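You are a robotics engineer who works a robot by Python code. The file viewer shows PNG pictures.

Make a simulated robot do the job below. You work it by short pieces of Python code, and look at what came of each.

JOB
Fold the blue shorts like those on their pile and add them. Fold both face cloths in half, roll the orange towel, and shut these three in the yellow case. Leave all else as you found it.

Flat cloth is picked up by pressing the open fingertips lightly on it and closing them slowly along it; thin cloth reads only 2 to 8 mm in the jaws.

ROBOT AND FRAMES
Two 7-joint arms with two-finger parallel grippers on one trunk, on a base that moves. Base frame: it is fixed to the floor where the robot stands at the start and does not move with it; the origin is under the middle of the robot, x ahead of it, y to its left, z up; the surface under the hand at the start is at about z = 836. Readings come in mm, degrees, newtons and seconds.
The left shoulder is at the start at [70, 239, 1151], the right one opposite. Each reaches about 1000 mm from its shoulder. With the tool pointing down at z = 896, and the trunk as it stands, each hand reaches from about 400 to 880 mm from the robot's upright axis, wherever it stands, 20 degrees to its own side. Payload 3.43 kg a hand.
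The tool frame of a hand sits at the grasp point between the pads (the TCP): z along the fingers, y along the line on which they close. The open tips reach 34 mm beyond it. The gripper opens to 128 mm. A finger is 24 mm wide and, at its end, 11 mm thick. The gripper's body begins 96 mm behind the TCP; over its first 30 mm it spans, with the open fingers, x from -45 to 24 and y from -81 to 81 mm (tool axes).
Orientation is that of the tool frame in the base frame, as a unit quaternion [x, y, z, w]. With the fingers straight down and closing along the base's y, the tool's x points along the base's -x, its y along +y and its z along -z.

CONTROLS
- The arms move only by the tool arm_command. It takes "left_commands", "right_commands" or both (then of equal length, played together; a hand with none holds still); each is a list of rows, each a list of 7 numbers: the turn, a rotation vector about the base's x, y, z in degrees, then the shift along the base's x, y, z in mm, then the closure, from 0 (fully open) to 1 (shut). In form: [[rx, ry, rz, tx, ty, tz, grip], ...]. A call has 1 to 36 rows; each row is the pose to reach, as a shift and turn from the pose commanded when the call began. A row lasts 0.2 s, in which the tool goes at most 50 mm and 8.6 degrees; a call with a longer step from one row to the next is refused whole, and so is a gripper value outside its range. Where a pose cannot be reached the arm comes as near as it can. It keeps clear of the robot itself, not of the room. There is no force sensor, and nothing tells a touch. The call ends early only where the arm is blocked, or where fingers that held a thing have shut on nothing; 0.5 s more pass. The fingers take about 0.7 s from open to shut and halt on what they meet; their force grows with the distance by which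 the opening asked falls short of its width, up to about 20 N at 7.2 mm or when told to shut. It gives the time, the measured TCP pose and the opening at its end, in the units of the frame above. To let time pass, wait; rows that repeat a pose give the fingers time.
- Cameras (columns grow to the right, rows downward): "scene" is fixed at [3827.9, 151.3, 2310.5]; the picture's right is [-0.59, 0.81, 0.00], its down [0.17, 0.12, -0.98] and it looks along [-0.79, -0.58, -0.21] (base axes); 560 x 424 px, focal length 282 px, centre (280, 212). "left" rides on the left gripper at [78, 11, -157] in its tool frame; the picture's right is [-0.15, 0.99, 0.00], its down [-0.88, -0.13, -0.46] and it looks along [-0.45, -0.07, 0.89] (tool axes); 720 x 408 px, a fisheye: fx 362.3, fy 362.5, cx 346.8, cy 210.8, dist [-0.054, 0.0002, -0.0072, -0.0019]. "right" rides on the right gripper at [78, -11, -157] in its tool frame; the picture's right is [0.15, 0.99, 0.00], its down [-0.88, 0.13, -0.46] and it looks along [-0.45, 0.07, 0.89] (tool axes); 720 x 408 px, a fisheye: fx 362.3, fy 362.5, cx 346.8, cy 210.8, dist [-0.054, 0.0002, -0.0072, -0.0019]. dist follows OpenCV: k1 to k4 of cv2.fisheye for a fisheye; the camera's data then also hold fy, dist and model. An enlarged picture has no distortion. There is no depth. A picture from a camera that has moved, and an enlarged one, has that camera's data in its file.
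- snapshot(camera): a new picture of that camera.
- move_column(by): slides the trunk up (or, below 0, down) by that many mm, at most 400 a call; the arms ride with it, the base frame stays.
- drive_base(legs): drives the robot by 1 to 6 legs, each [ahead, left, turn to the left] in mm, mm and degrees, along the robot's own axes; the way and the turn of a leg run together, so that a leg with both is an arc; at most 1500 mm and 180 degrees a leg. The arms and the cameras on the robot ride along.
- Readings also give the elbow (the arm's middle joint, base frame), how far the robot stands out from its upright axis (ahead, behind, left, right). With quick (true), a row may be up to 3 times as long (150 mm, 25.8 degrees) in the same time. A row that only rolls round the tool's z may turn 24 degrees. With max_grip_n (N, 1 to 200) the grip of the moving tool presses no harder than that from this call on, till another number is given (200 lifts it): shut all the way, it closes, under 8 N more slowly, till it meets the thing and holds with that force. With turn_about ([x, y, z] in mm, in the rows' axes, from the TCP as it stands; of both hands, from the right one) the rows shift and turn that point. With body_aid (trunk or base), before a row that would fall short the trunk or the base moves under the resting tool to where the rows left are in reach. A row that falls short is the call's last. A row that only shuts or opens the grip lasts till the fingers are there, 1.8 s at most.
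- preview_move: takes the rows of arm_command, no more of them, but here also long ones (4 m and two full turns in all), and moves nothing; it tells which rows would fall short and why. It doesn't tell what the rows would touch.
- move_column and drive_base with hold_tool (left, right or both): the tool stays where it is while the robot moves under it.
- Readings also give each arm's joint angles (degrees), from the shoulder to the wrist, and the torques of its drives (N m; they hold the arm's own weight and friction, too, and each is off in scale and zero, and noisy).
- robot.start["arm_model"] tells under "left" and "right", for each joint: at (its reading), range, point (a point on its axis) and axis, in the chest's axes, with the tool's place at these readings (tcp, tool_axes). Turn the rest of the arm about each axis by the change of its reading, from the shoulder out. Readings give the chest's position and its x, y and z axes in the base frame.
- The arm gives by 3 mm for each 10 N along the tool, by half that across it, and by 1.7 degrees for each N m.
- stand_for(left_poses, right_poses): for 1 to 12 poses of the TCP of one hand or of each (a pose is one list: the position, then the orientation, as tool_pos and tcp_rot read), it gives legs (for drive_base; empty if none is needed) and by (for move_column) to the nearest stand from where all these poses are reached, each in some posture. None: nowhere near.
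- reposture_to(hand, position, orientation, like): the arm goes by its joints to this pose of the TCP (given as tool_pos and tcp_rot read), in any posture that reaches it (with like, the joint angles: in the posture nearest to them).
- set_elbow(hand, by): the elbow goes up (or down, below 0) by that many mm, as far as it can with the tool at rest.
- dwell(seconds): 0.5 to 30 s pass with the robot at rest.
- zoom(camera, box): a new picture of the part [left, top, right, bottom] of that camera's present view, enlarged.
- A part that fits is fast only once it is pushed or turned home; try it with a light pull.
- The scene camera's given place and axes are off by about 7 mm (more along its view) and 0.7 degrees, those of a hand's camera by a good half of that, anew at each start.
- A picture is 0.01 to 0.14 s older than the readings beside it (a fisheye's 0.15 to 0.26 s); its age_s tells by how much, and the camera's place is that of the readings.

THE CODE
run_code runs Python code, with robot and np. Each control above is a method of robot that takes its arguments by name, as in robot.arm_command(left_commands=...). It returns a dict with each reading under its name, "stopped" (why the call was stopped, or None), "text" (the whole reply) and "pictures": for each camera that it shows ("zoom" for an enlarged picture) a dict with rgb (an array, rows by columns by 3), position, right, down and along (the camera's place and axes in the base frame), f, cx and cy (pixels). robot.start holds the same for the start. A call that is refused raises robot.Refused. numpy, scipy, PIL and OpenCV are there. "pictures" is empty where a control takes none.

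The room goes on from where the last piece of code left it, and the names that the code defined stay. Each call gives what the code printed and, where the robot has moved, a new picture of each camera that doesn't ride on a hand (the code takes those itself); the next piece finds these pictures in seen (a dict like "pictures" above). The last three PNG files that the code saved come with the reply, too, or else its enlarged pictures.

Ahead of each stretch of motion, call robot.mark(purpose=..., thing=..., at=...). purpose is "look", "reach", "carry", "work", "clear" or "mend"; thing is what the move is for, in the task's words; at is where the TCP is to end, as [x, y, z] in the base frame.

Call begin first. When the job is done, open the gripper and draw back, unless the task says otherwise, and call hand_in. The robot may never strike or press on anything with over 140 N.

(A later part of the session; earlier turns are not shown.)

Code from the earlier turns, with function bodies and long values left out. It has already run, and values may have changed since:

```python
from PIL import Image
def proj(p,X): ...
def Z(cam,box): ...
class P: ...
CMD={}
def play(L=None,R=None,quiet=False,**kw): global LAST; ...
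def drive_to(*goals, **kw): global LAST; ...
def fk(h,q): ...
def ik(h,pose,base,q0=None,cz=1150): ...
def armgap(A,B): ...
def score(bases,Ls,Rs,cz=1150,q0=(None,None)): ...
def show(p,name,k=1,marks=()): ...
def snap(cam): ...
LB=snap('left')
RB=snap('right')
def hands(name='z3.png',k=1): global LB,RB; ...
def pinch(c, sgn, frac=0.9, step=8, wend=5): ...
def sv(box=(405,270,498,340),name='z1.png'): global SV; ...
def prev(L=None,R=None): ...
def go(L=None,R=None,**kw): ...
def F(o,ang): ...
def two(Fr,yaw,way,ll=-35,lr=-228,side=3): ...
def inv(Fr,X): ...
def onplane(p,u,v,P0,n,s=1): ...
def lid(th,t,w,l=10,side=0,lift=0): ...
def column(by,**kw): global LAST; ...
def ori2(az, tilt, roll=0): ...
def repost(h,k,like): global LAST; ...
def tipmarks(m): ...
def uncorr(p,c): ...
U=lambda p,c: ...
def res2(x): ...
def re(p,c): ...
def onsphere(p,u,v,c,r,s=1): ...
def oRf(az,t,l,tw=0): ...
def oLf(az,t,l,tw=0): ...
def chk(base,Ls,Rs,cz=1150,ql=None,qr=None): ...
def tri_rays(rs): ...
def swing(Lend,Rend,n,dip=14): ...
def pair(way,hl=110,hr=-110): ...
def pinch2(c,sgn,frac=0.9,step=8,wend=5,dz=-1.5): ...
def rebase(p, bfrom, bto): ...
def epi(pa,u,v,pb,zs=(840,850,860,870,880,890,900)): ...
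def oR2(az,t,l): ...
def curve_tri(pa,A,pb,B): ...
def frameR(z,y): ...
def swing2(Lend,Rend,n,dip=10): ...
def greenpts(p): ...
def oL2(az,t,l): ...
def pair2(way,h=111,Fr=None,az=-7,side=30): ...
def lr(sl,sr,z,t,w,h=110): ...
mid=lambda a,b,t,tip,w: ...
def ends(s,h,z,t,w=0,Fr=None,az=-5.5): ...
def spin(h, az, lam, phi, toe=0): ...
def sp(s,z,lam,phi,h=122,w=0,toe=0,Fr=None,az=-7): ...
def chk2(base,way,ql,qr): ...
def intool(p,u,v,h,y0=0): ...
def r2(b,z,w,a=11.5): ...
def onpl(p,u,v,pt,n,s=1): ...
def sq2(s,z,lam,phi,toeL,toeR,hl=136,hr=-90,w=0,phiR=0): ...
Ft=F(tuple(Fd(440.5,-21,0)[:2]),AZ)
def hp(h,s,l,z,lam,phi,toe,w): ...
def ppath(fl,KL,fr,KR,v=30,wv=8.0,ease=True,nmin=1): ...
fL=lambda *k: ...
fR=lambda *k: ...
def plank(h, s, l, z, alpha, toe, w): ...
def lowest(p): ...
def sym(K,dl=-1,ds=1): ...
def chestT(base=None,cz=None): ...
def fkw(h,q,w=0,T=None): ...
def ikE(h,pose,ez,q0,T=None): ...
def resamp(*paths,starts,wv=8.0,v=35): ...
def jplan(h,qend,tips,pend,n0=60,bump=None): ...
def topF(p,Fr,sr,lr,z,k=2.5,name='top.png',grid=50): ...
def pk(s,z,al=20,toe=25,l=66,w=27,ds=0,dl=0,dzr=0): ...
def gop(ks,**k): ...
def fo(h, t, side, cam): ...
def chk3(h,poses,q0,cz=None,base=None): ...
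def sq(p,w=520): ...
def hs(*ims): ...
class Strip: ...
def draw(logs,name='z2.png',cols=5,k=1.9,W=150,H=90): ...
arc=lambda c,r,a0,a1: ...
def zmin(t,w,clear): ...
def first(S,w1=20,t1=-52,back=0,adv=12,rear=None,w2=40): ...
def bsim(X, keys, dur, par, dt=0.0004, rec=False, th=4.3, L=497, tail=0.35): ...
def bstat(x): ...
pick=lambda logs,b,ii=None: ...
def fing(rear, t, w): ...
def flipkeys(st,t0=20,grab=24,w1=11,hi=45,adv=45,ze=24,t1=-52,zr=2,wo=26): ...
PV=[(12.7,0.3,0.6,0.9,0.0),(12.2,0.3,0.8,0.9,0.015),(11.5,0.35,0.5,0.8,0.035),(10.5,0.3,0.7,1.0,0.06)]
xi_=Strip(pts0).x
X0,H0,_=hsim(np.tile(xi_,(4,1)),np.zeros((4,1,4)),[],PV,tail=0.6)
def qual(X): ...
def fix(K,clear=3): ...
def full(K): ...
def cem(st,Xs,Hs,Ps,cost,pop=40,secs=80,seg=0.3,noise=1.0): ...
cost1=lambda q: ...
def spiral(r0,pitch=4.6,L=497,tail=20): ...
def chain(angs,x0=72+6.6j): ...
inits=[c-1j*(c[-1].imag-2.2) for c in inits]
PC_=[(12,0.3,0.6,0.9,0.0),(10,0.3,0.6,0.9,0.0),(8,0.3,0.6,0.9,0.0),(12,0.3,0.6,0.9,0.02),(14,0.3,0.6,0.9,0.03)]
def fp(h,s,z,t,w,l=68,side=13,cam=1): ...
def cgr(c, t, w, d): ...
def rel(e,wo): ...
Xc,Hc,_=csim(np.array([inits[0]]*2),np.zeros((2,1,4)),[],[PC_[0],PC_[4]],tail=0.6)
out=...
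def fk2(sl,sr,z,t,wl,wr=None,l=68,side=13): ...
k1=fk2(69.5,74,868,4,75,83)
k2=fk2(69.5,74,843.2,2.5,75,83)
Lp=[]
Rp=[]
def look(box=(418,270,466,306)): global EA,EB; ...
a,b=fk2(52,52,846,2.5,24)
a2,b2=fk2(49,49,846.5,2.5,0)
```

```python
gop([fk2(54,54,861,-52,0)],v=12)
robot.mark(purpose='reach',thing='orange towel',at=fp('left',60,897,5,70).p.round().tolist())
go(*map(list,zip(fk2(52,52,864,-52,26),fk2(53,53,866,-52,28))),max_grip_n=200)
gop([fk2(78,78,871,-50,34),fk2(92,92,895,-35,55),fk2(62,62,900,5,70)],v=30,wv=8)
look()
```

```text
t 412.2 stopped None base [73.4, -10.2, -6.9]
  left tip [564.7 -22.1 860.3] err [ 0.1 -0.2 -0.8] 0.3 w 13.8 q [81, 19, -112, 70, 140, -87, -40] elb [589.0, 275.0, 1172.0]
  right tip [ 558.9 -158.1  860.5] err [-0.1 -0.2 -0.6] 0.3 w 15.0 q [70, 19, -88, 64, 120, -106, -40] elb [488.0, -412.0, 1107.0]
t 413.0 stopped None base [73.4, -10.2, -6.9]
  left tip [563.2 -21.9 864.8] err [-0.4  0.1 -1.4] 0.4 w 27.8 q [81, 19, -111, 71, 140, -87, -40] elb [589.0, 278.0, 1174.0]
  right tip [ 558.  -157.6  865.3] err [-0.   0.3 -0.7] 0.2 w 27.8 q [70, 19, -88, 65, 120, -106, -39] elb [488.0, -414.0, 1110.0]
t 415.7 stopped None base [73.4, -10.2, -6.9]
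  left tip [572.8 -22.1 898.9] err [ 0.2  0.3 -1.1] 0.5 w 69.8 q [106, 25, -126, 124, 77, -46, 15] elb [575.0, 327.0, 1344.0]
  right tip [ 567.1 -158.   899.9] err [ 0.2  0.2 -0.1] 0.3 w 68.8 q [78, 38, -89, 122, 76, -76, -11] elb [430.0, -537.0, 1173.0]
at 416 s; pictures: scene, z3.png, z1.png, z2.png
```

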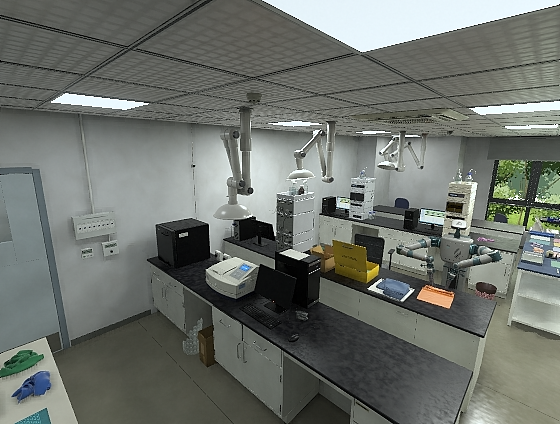

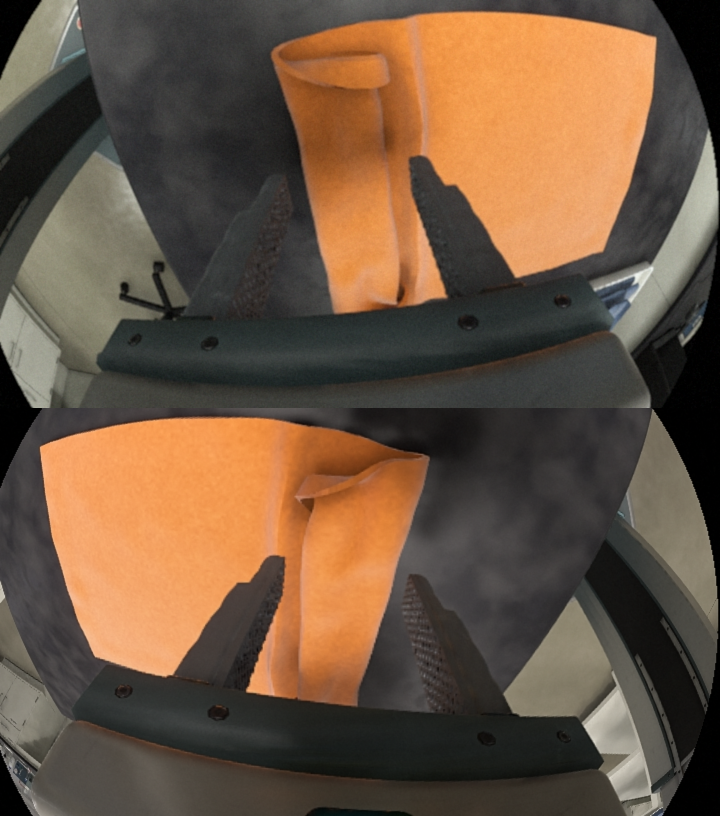

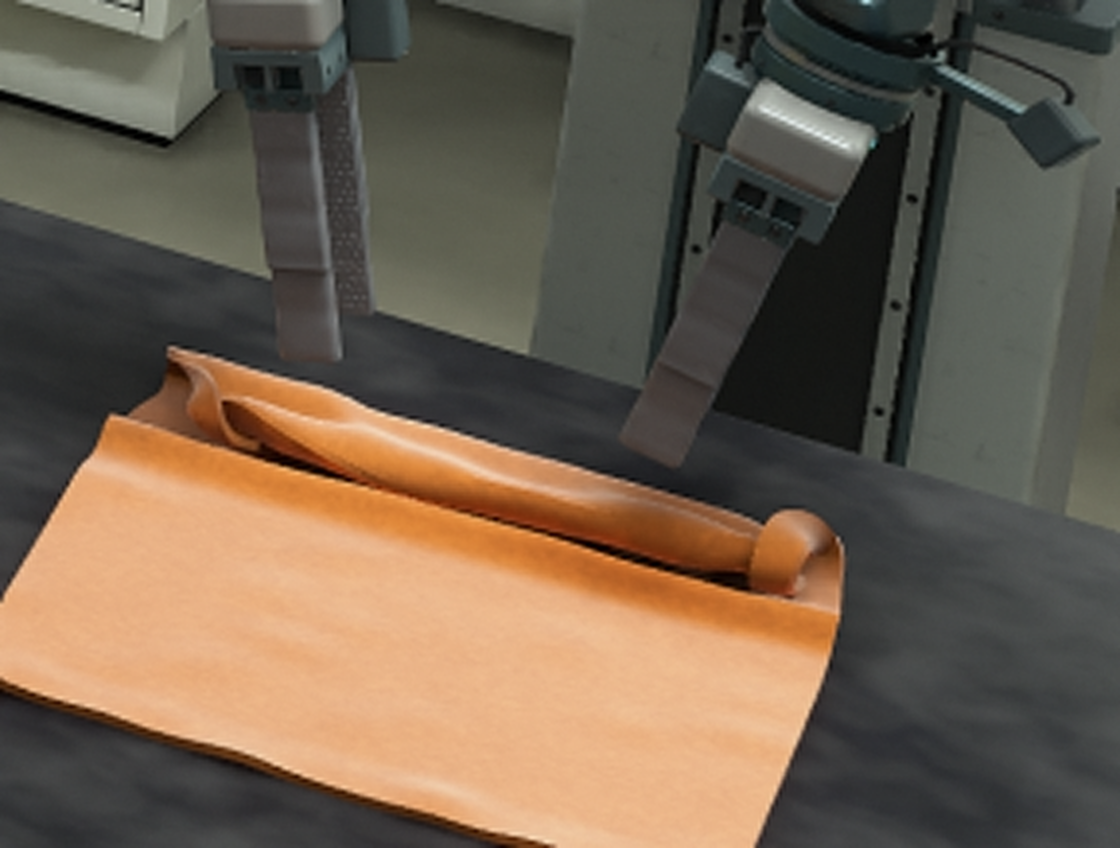

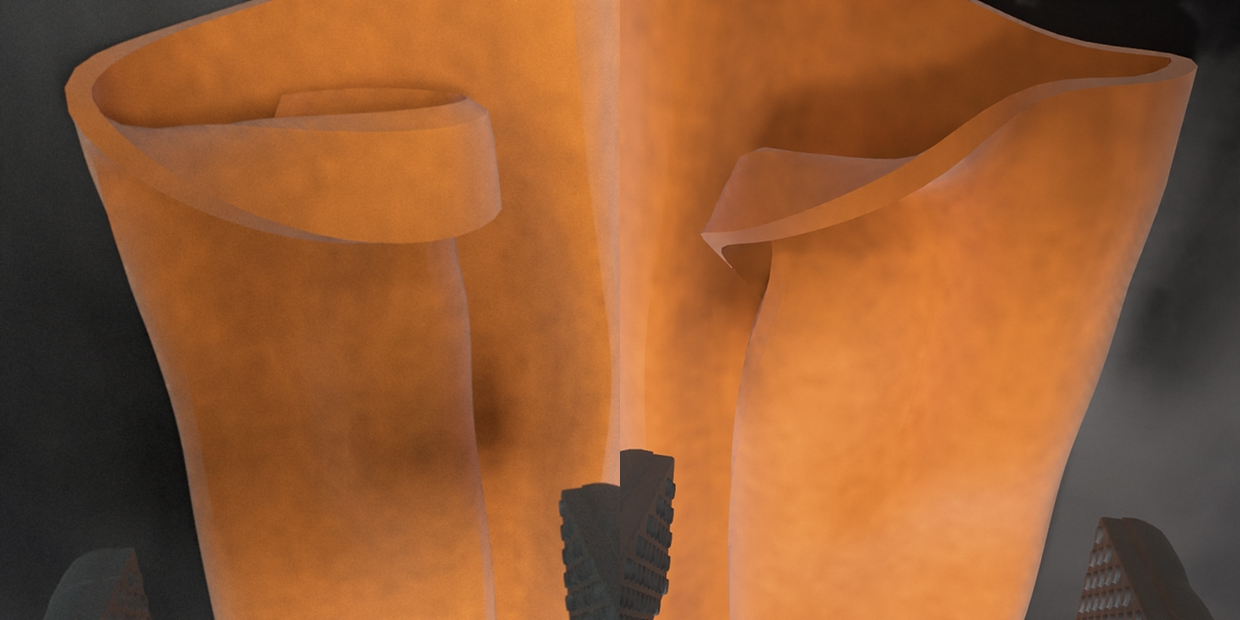

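```python
def maps(sr=(0,200),z=850,k=2.6):
    Image.fromarray(np.hstack([topF(LB,Ft,sr,(-60,165),z,k=k),topF(RB,Ft,sr,(-165,60),z,k=k)])).save('top.png')
maps()
Image.fromarray(np.hstack([topF(LB,Ft,(0,480),(-180,180),840,k=1.5),topF(RB,Ft,(0,480),(-180,180),840,k=1.5)])).save('z2.png')
```

```text
at 416 s; pictures: top.png, z2.png
```

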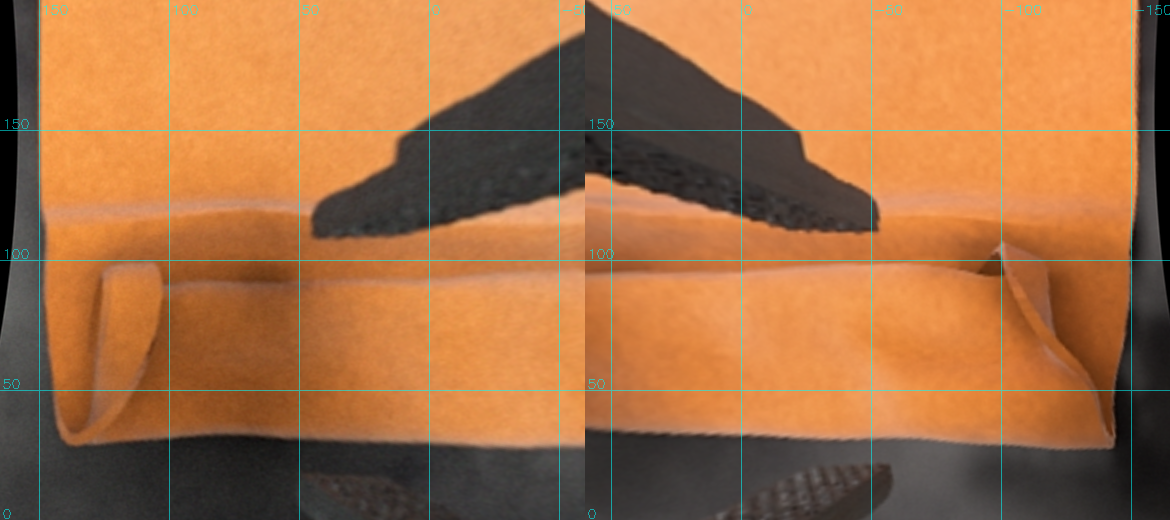

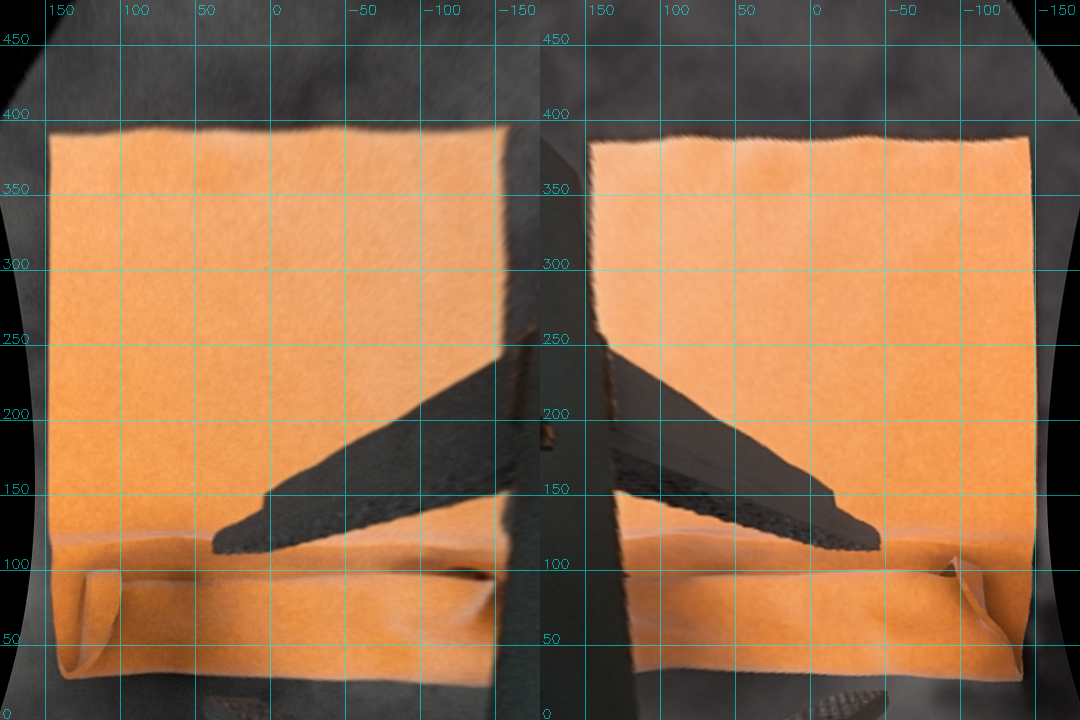

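```python
KS=[(71,45,4,76),(71,6.8,2.5,76),(55,7.3,2.5,33),(49,10,2.5,15),(60,17,-24,15),(76,24,-52,15),(54,24.5,-52,15),(53,29,-52,28),(78,35,-50,34),(92,59,-35,55),(62,64,5,70)]
DS=[0.3,0.9,0.4,0.5,0.5,0.5,0.3,0.3,0.3,0.3]
n=60; rng=np.random.default_rng(2)
Ps=np.c_[rng.uniform(8,19,n),rng.uniform(0.15,0.5,n),rng.uniform(0.3,1.0,n),rng.uniform(0.6,1.3,n),rng.uniform(0,0.06,n)]
RES={}
for nm,sim_,x_ in (('c',csim,inits[2]),('f',hsim,xi_)):
    Pq=Ps.copy()
    if nm=='f': Pq[:,0]=8+(Pq[:,0]-8)*0.5
    Xa,Ha,_=sim_(np.tile(x_,(n,1)),np.zeros((n,1,4)),[],Pq,tail=0.5); e0=Xa[:,-1].real
    X,H,lg=sim_(Xa,[KS]*n,DS,Pq,hs0=Ha,rec=True)
    e=np.c_[lg[1][0][:,-1].real-e0,lg[4][0][:,-1].real-e0,X[:,-1].real-e0]; b=bstat(X); b0=bstat(Xa)
    J=np.abs(e-[-14,-32,-46]).sum(1)+np.abs(b[:,0]-32)+np.abs(b0[:,0]-39); o=np.argsort(J)[:4]; RES[nm]=(Pq,X,H,lg,o)
    for i in o: print(nm,Pq[i].round(2),J[i].round(),e[i].round(),b[i].round(1))
draw(sum([pick(RES[nm][3],i,(0,1,2,4,5,10)) for nm in 'cf' for i in RES[nm][4][:3]],[]),cols=6,k=1.5)
```

```text
c [9.01 0.19 0.57 0.74 0.04] 74.0 [ -0. -11. -11.] [ 26.9  62.1  29.8   1.    0.  433.8]
c [13.18  0.15  0.63  0.73  0.05] 76.0 [-2. -9. -9.] [ 28.4  62.3  30.    1.    0.  436.3]
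c [14.6   0.16  0.61  0.65  0.01] 79.0 [-2. -8. -8.] [ 26.5  62.5  29.4   1.    0.  436.8]
c [10.38  0.22  0.82  0.91  0.04] 79.0 [-4. -9. -9.] [ 28.4  63.1  29.9   1.    0.  436.2]
f [9.19 0.22 0.82 0.91 0.04] 98.0 [  0.   0. -13.] [ 13.1  72.4  16.5   1.    0.1 420.9]
f [8.57 0.17 0.98 0.8  0.01] 98.0 [-3. -4. -7.] [ 12.3  67.   16.2   1.    0.1 427.1]
f [11.26  0.15  0.71  1.27  0.03] 98.0 [ -2.  -5. -12.] [  8.3  63.1  19.1   1.    0.1 422.4]
f [9.03 0.18 0.88 1.27 0.04] 100.0 [ -0.  -1. -14.] [  9.2  65.3  16.7   1.    0.1 420.5]
at 416 s; pictures: z2.png
```

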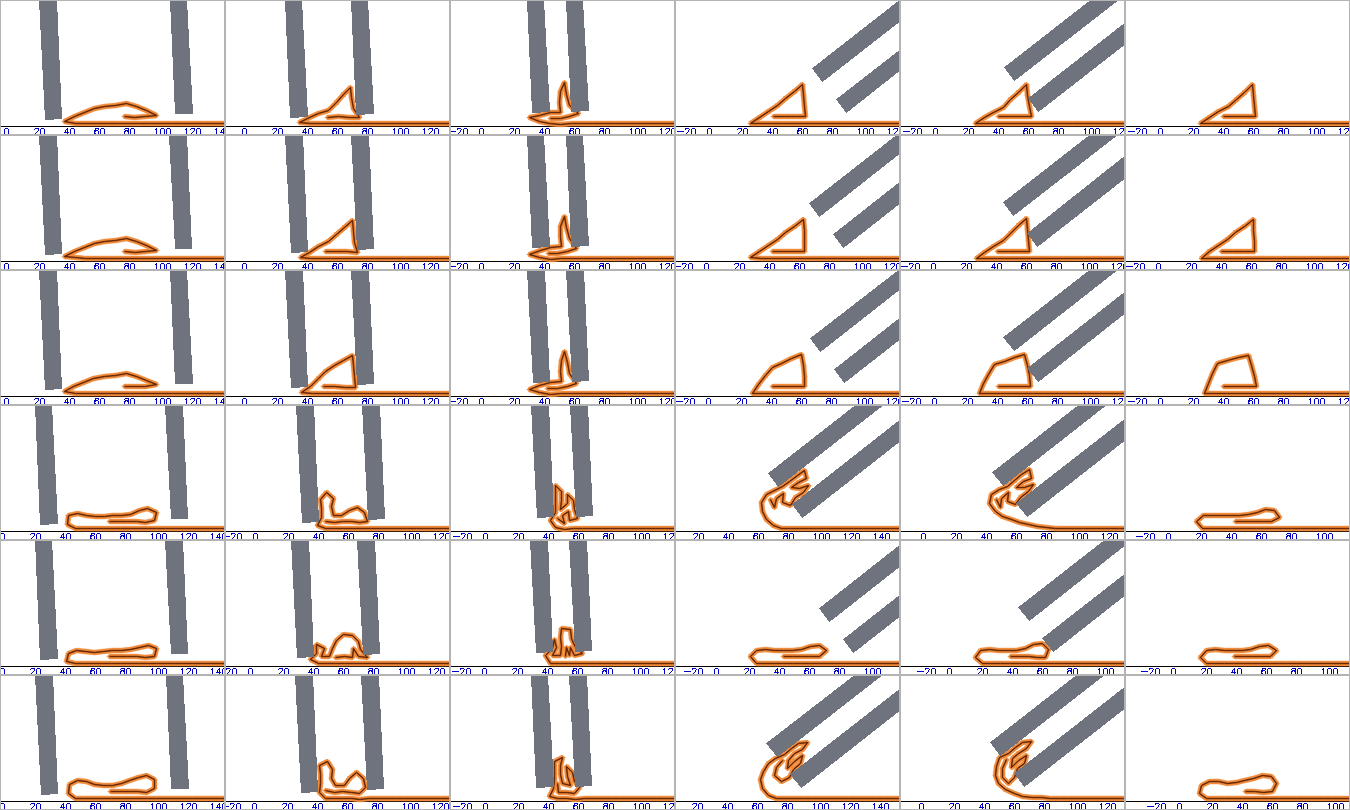

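```python
a=Z('left',[330,230,450,320]); b=Z('right',[270,60,370,150]); c=Z('left',[345,30,445,130]); 
Image.fromarray(hs(sq(a,480),sq(b,480),sq(c,480))).save('z2.png')
e=Z('scene',[420,278,460,300]); im=sq(e,1400); Image.fromarray(im[250:850]).save('z1.png')
```

```text
at 416 s; pictures: z2.png, z1.png
```

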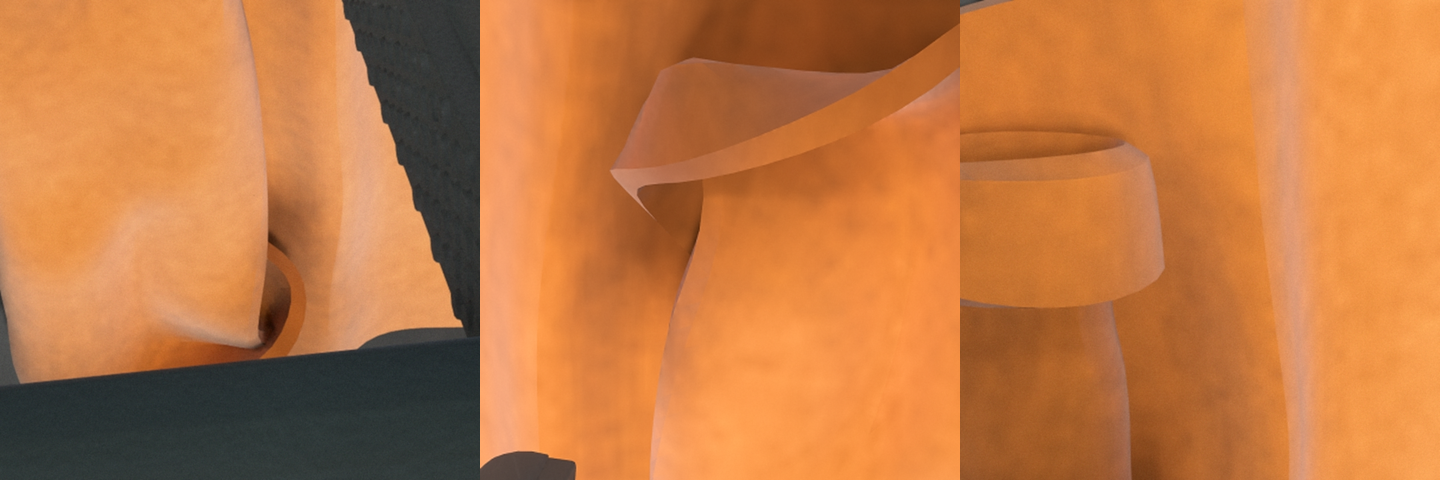

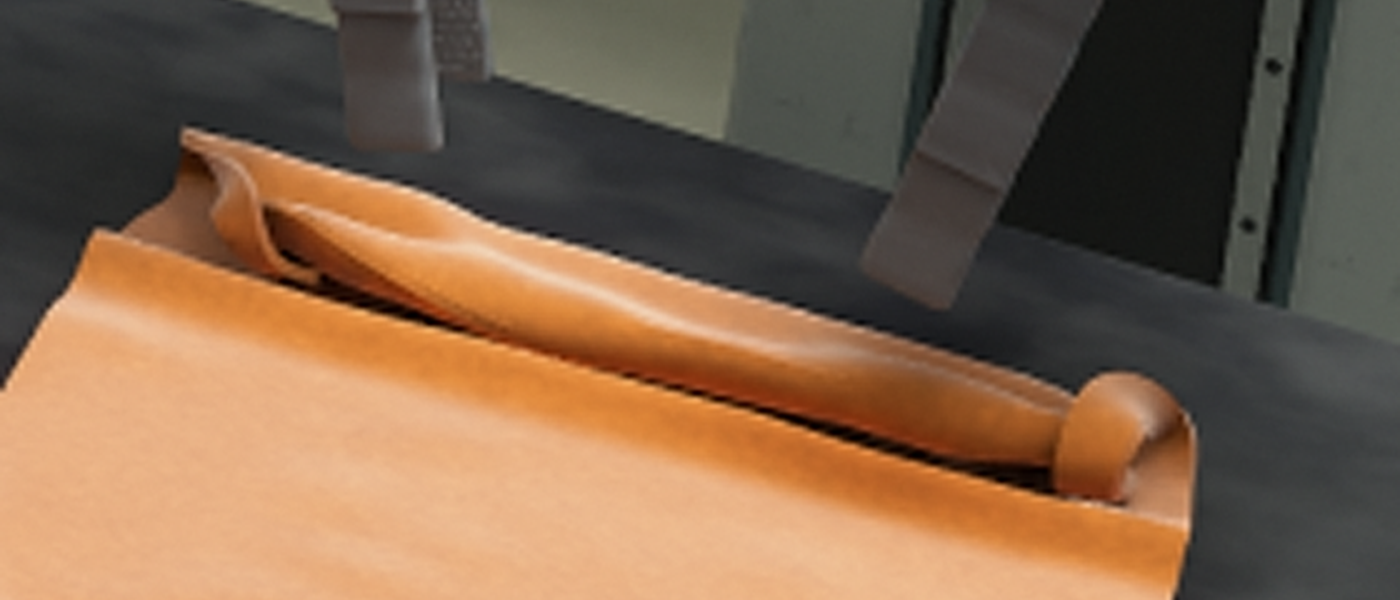

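```python
def pin(sf,w,t,zlow,l=80,side=6):
    u=np.radians(abs(t)); z=zlow+12*np.sin(np.radians(side))+(w/2+11)*np.sin(u); s=sf-w/2*np.cos(u)
    return fk2(s,s,z,t,w,l=l,side=side)
k0=pin(146,36,-6,884); k1=pin(150,35,-8,862); k2=pin(150,35,-8,839.0)
robot.mark(purpose='reach',thing='orange towel',at=k2[0].p.round().tolist())
gop([k0,k1,k2],v=24)
ks=[pin(150,35+51*u,-8+3.5*u,839.0) for u in (0.08,0.2,0.35,0.5,0.65,0.8,0.92,1)]
robot.mark(purpose='work',thing='orange towel',at=ks[-1][0].p.round().tolist())
go(*map(list,zip(*ks)))
def look(box=(418,270,466,306),s=None):
    global EA,EB
    hands('z3.png'); sv(box); ims=[]
    for h,p,sg in (('left',LB,1),('right',RB,-1)):
        c=CMD[h].tip(); s_=inv(Ft,c)[0] if s is None else s; uv=proj(p,Ft(s_,sg*108,858)); r=90
        u0=int(np.clip(uv[0]-r,0,720-2*r)); v0=int(np.clip(uv[1]-r,0,408-2*r)); ims.append(Z(h,[u0,v0,u0+2*r,v0+2*r]))
    EA,EB=ims; Image.fromarray(hs(sq(EA,620),sq(EB,620))).save('z2.png')
look(s=40)
```

```text
t 417.4 stopped None base [73.4, -10.2, -6.9]
  left tip [643.4 -13.4 844.6] err [-0.2 -0.2  0.4] 0.5 w 33.0 q [98, 20, -124, 96, 106, -55, -19] elb [592.0, 291.0, 1287.0]
  right tip [ 636.8 -173.2  844.5] err [-0.2 -0.   0.3] 0.2 w 32.6 q [77, 28, -92, 93, 88, -81, -29] elb [473.0, -474.0, 1162.0]
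t 419.6 stopped None base [73.4, -10.2, -6.9]
  left tip [619.4 -12.4 844.7] err [ 1.  -0.2  0.2] 0.2 w 86.1 q [99, 21, -126, 104, 97, -51, -8] elb [590.0, 296.0, 1299.0]
  right tip [ 611.9 -172.4  844.8] err [ 0.2 -0.2  0.3] 0.4 w 85.8 q [77, 30, -93, 102, 83, -80, -22] elb [462.0, -491.0, 1162.0]
at 420 s; pictures: scene, z3.png, z1.png, z2.png
```

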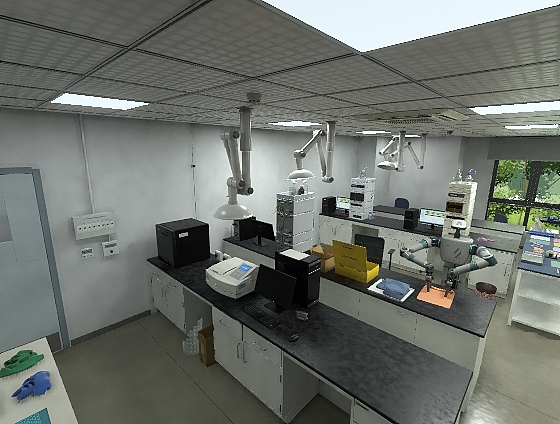

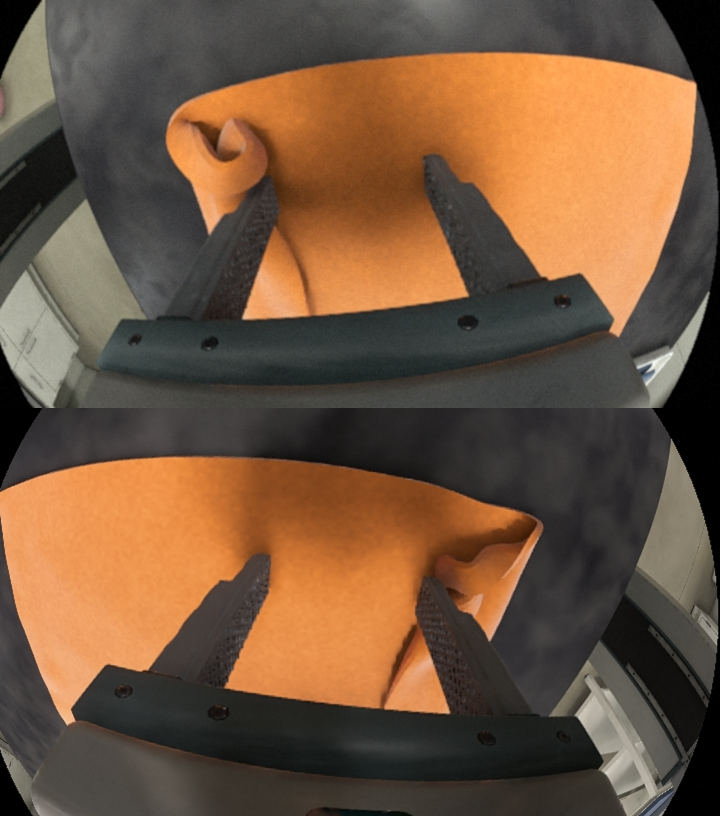

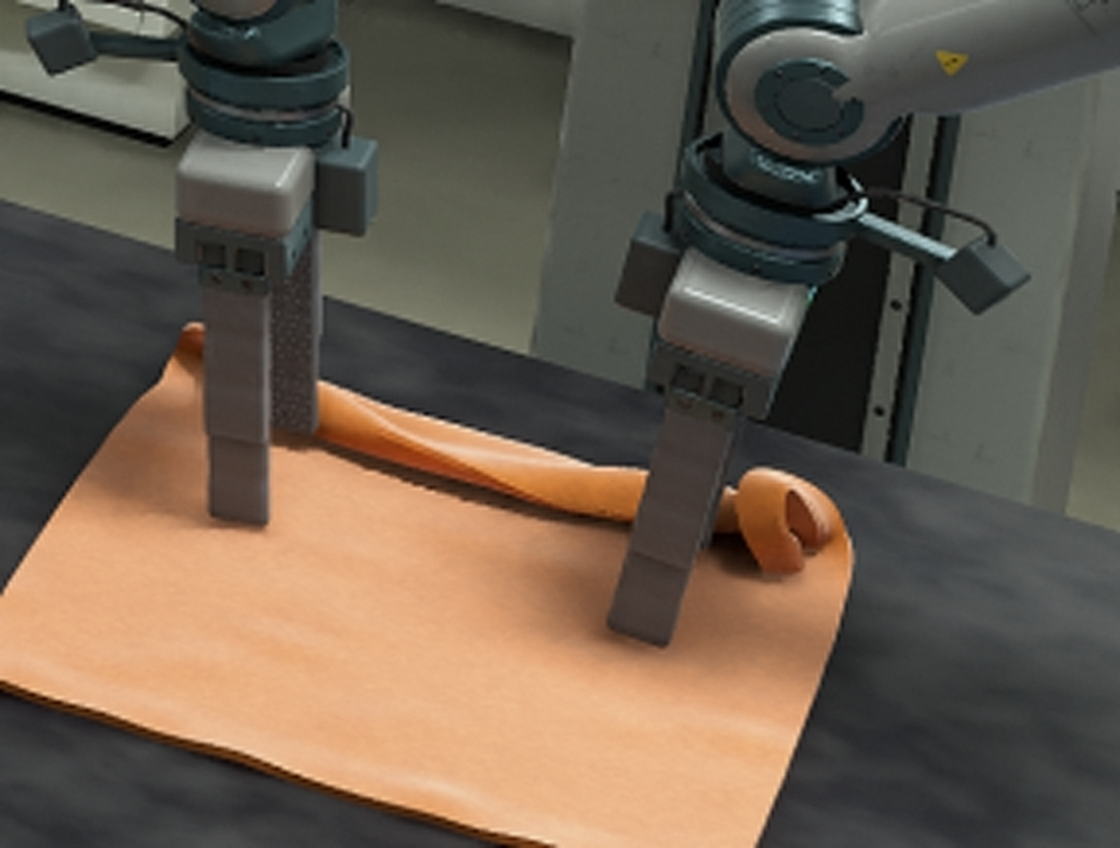

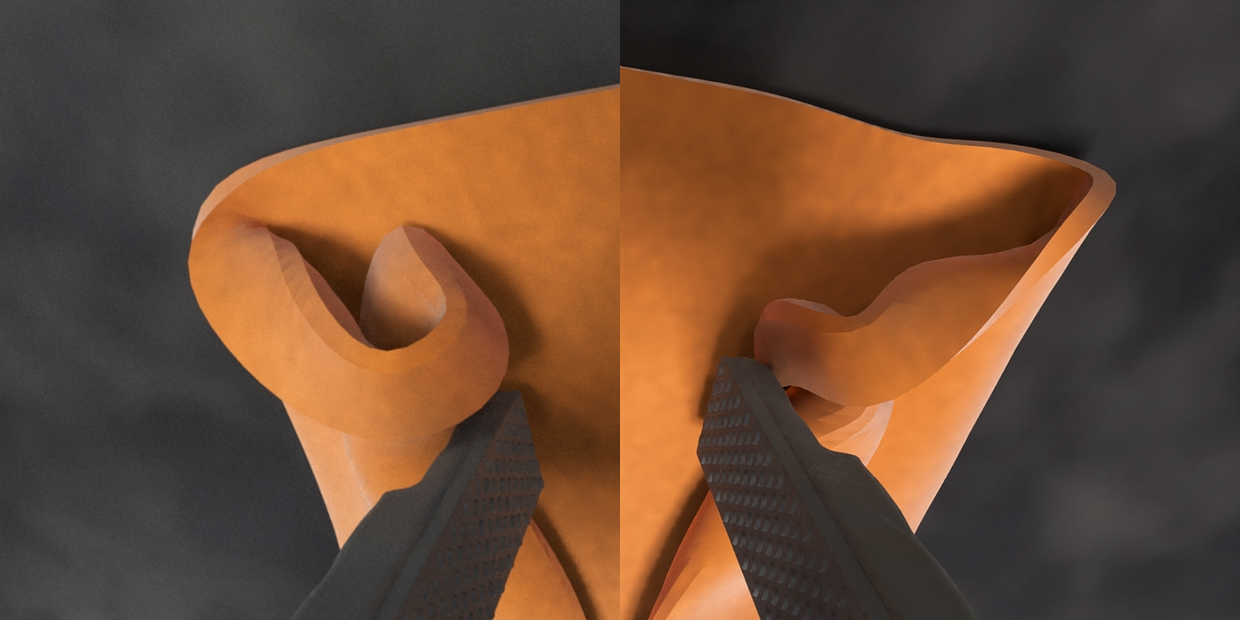

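```python
k=fk2(32,32,900,10,56,l=72,side=10)
robot.mark(purpose='reach',thing='orange towel',at=k[0].p.round().tolist())
gop([fk2(110,110,858,-4,82,l=80,side=6),fk2(95,95,895,0,72,l=78,side=7),k],v=30)
look(s=35); maps((-40,140))
```

```text
t 421.3 stopped None base [73.4, -10.2, -6.9]
  left tip [542.4 -16.7 898.8] err [-0.4  0.4 -1.2] 0.4 w 56.0 q [106, 22, -126, 132, 66, -53, 30] elb [579.0, 306.0, 1345.0]
  right tip [ 537.1 -160.9  900. ] err [0.3 0.1 0. ] 0.1 w 55.7 q [78, 38, -92, 131, 67, -79, -1] elb [430.0, -538.0, 1176.0]
at 421 s; pictures: scene, z1.png, z2.png, top.png
```

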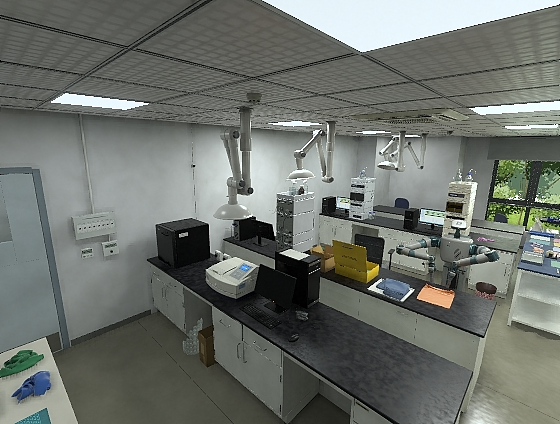

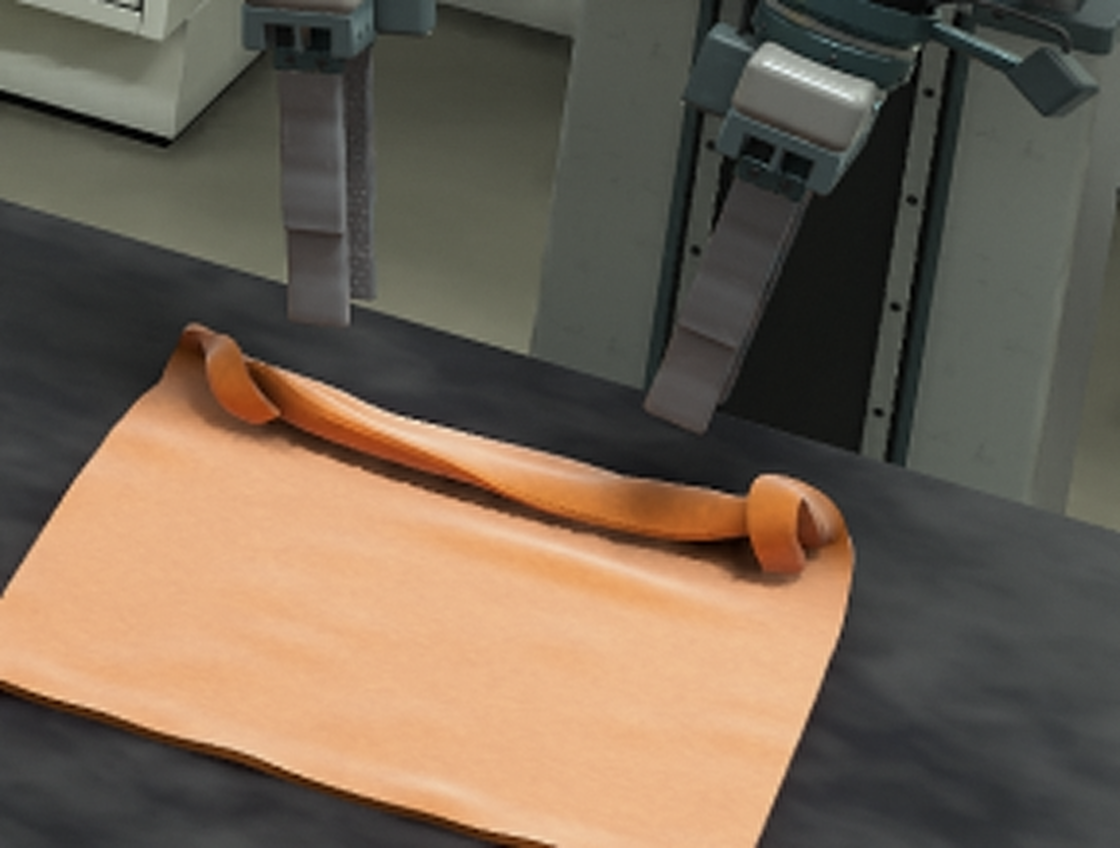

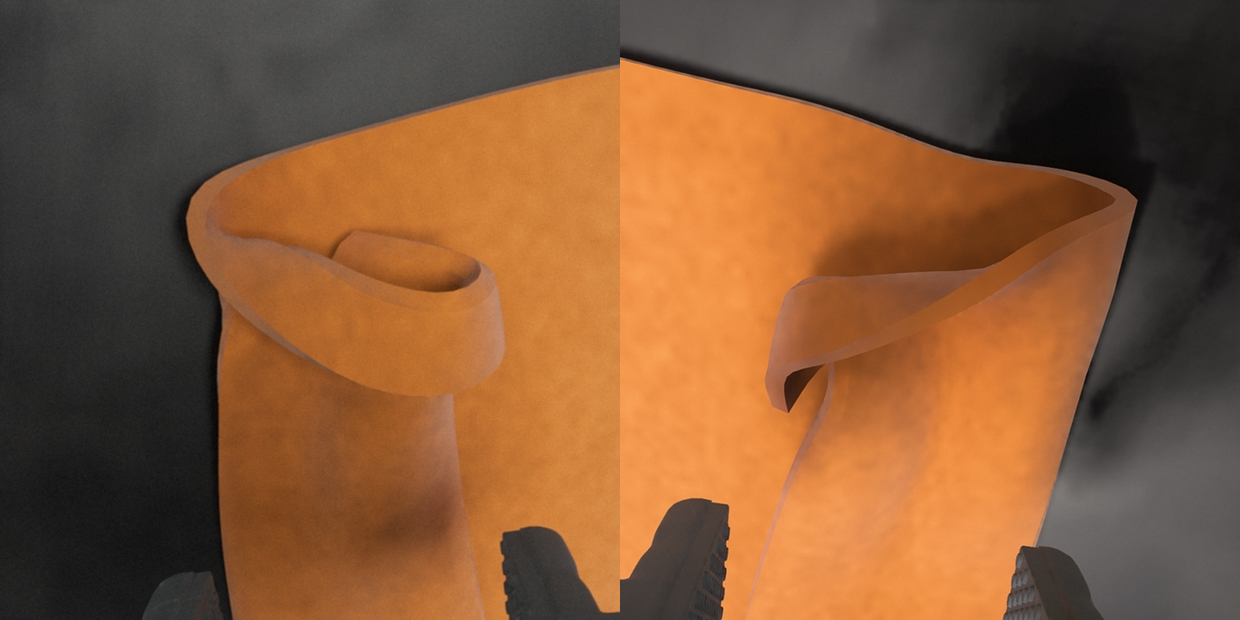

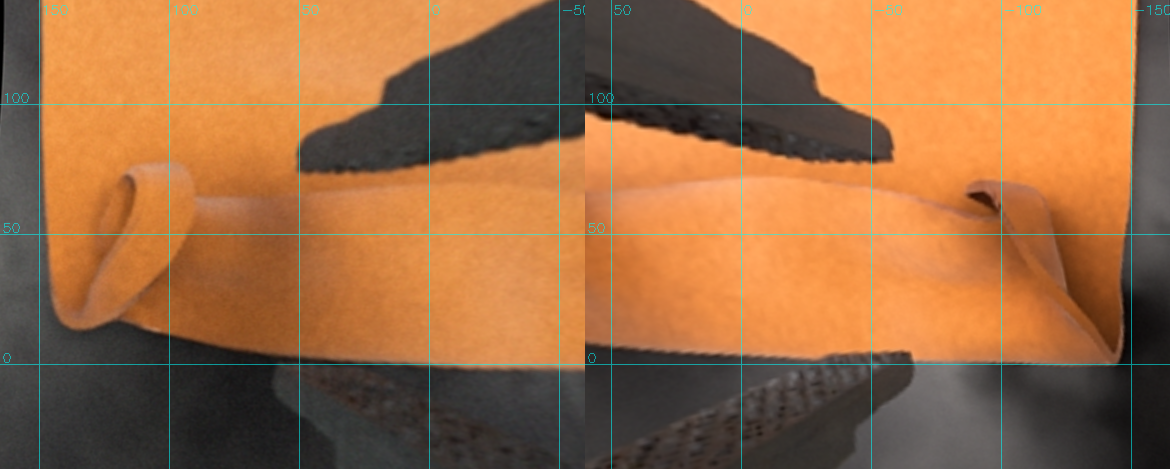

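```python
LL,SD=72,9
def bite(sfl,sfr,zf,t,w):
    # front finger's inner corner at (sf,zf = its lowest point)
    u=np.radians(t); z=zf+12*np.sin(np.radians(SD))-(w/2*np.sin(u) if t>0 else (w/2+11)*np.sin(u)); d=w/2*np.cos(u)
    return fk2(sfl-d,sfr-d,z,t,w,l=LL,side=SD)
def seq(ks,**k): return go(*map(list,zip(*ks)),**k)
sl,sr=4+25,1+25
k1=bite(sl,sr,866,9,34); k2=bite(sl,sr,845,9,31)
robot.mark(purpose='reach',thing='orange towel',at=k2[0].p.round().tolist())
gop([k1,k2],v=22)
seq([bite(sl,sr,845,8,27),bite(sl,sr,845,5,22),bite(sl,sr,845,1,17),bite(sl,sr,845,-3,12)])
seq([bite(sl,sr,846,-4,9)[0:2],tuple(P(p.p,p.R,0) for p in bite(sl,sr,846,-4,9))],max_grip_n=8)
look(s=30)
```

```text
t 422.8 stopped None base [73.4, -10.2, -6.9]
  left tip [524.  -16.6 844.4] err [-0.5 -0.4 -0. ] 0.3 w 31.0 q [100, 20, -128, 130, 58, -55, 34] elb [591.0, 288.0, 1297.0]
  right tip [ 515.8 -160.3  844.5] err [ 0.1 -0.2  0.1] 0.3 w 30.7 q [73, 38, -96, 131, 60, -78, 1] elb [424.0, -533.0, 1139.0]
t 424.2 stopped None base [73.3, -10.2, -6.9]
  left tip [532.6 -16.6 847.5] err [-1.3  0.  -0.3] 0.1 w 11.8 q [100, 22, -126, 121, 82, -48, 12] elb [587.0, 307.0, 1300.0]
  right tip [ 524.5 -160.7  848.5] err [-0.3 -0.4  0.7] 0.3 w 11.2 q [75, 36, -93, 120, 78, -77, -10] elb [435.0, -525.0, 1152.0]
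t 425.4 stopped None base [73.4, -10.2, -6.9]
  left tip [534.4 -17.  849.1] err [-0.8 -0.1  0.1] 0.5 w 6.1 q [100, 23, -126, 120, 85, -48, 10] elb [587.0, 309.0, 1300.0]
  right tip [ 526.4 -160.3  849.1] err [0.1 0.2 0.1] 0.1 w 5.8 q [75, 36, -93, 119, 79, -78, -11] elb [437.0, -523.0, 1152.0]
at 425 s; pictures: scene, z3.png, z1.png, z2.png
```

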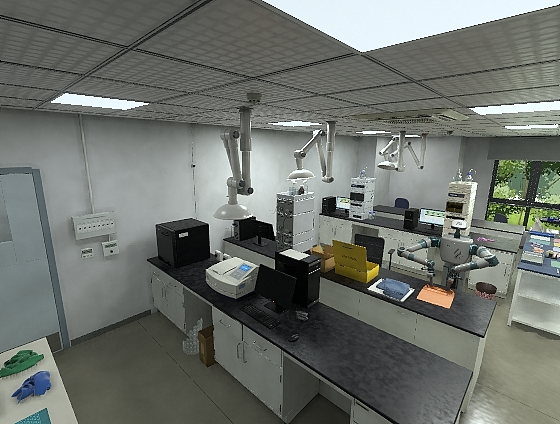

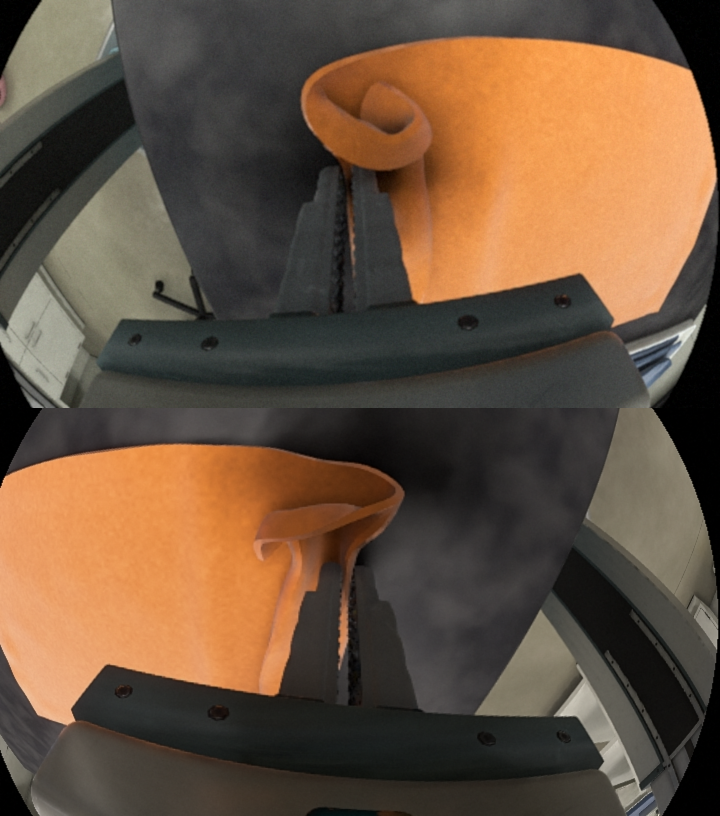

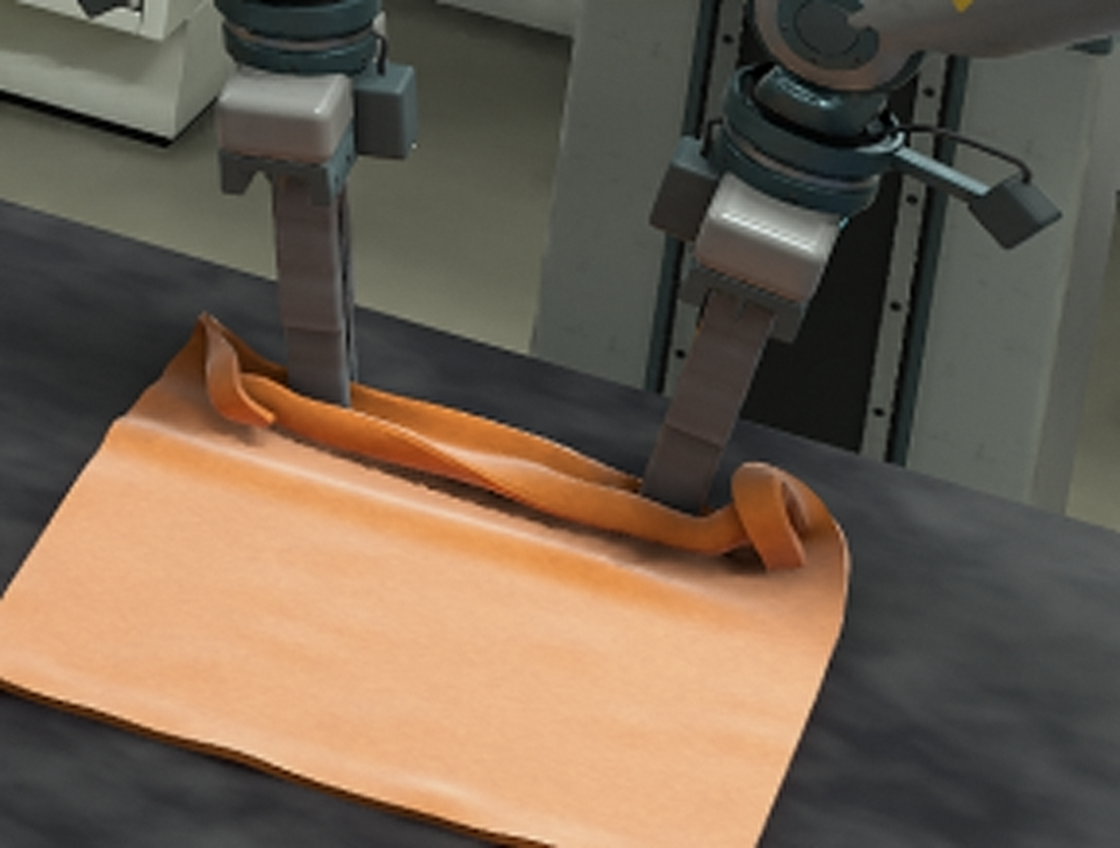

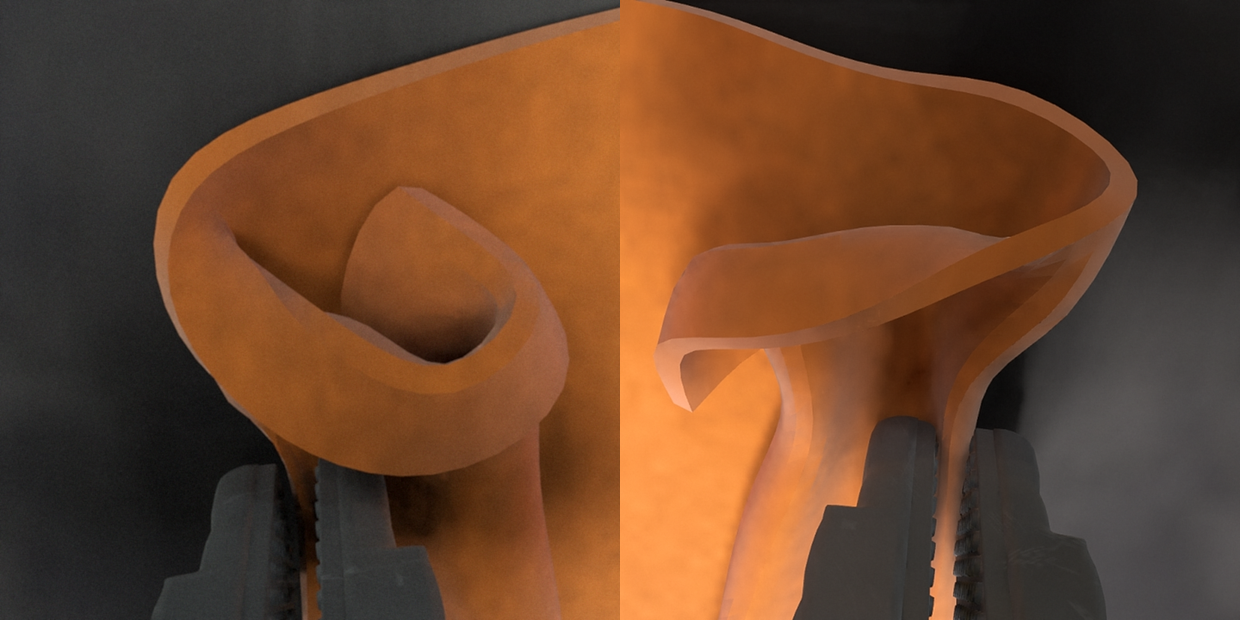

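```python
def ff(s,z,t,w=0,d=0): return fk2(s+d,s-d,z,t,w,l=LL,side=SD)
ks=[ff(6,852,-4,d=1.5),ff(18,873,-12,d=1),ff(48,883,-25),ff(80,876,-38),ff(101,858,-46)]
robot.mark(purpose='work',thing='orange towel',at=ks[-1][0].p.round().tolist())
gop(ks[:1],v=14); gop(ks[1:],v=20,wv=7)
look(s=80)
```

```text
t 426.8 stopped None base [73.4, -10.2, -6.9]
  left tip [517.9 -16.1 851.3] err [-0.4  0.1 -0.7] 0.4 w 4.5 q [100, 23, -126, 123, 82, -48, 14] elb [587.0, 309.0, 1300.0]
  right tip [ 509.7 -160.2  851.9] err [ 0.5 -0.4 -0.1] 0.3 w 5.8 q [75, 36, -93, 122, 78, -78, -8] elb [433.0, -527.0, 1152.0]
t 428.8 stopped None base [73.4, -10.2, -6.9]
  left tip [611.1 -19.5 857.9] err [-0.6  0.4 -0.2] 0.4 w 4.5 q [83, 15, -113, 62, 137, -90, -44] elb [594.0, 245.0, 1184.0]
  right tip [ 606.1 -163.6  858.1] err [0.2 0.3 0.3] 0.4 w 5.1 q [74, 14, -92, 56, 116, -107, -47] elb [508.0, -379.0, 1130.0]
at 429 s; pictures: scene, z3.png, z1.png, z2.png
```

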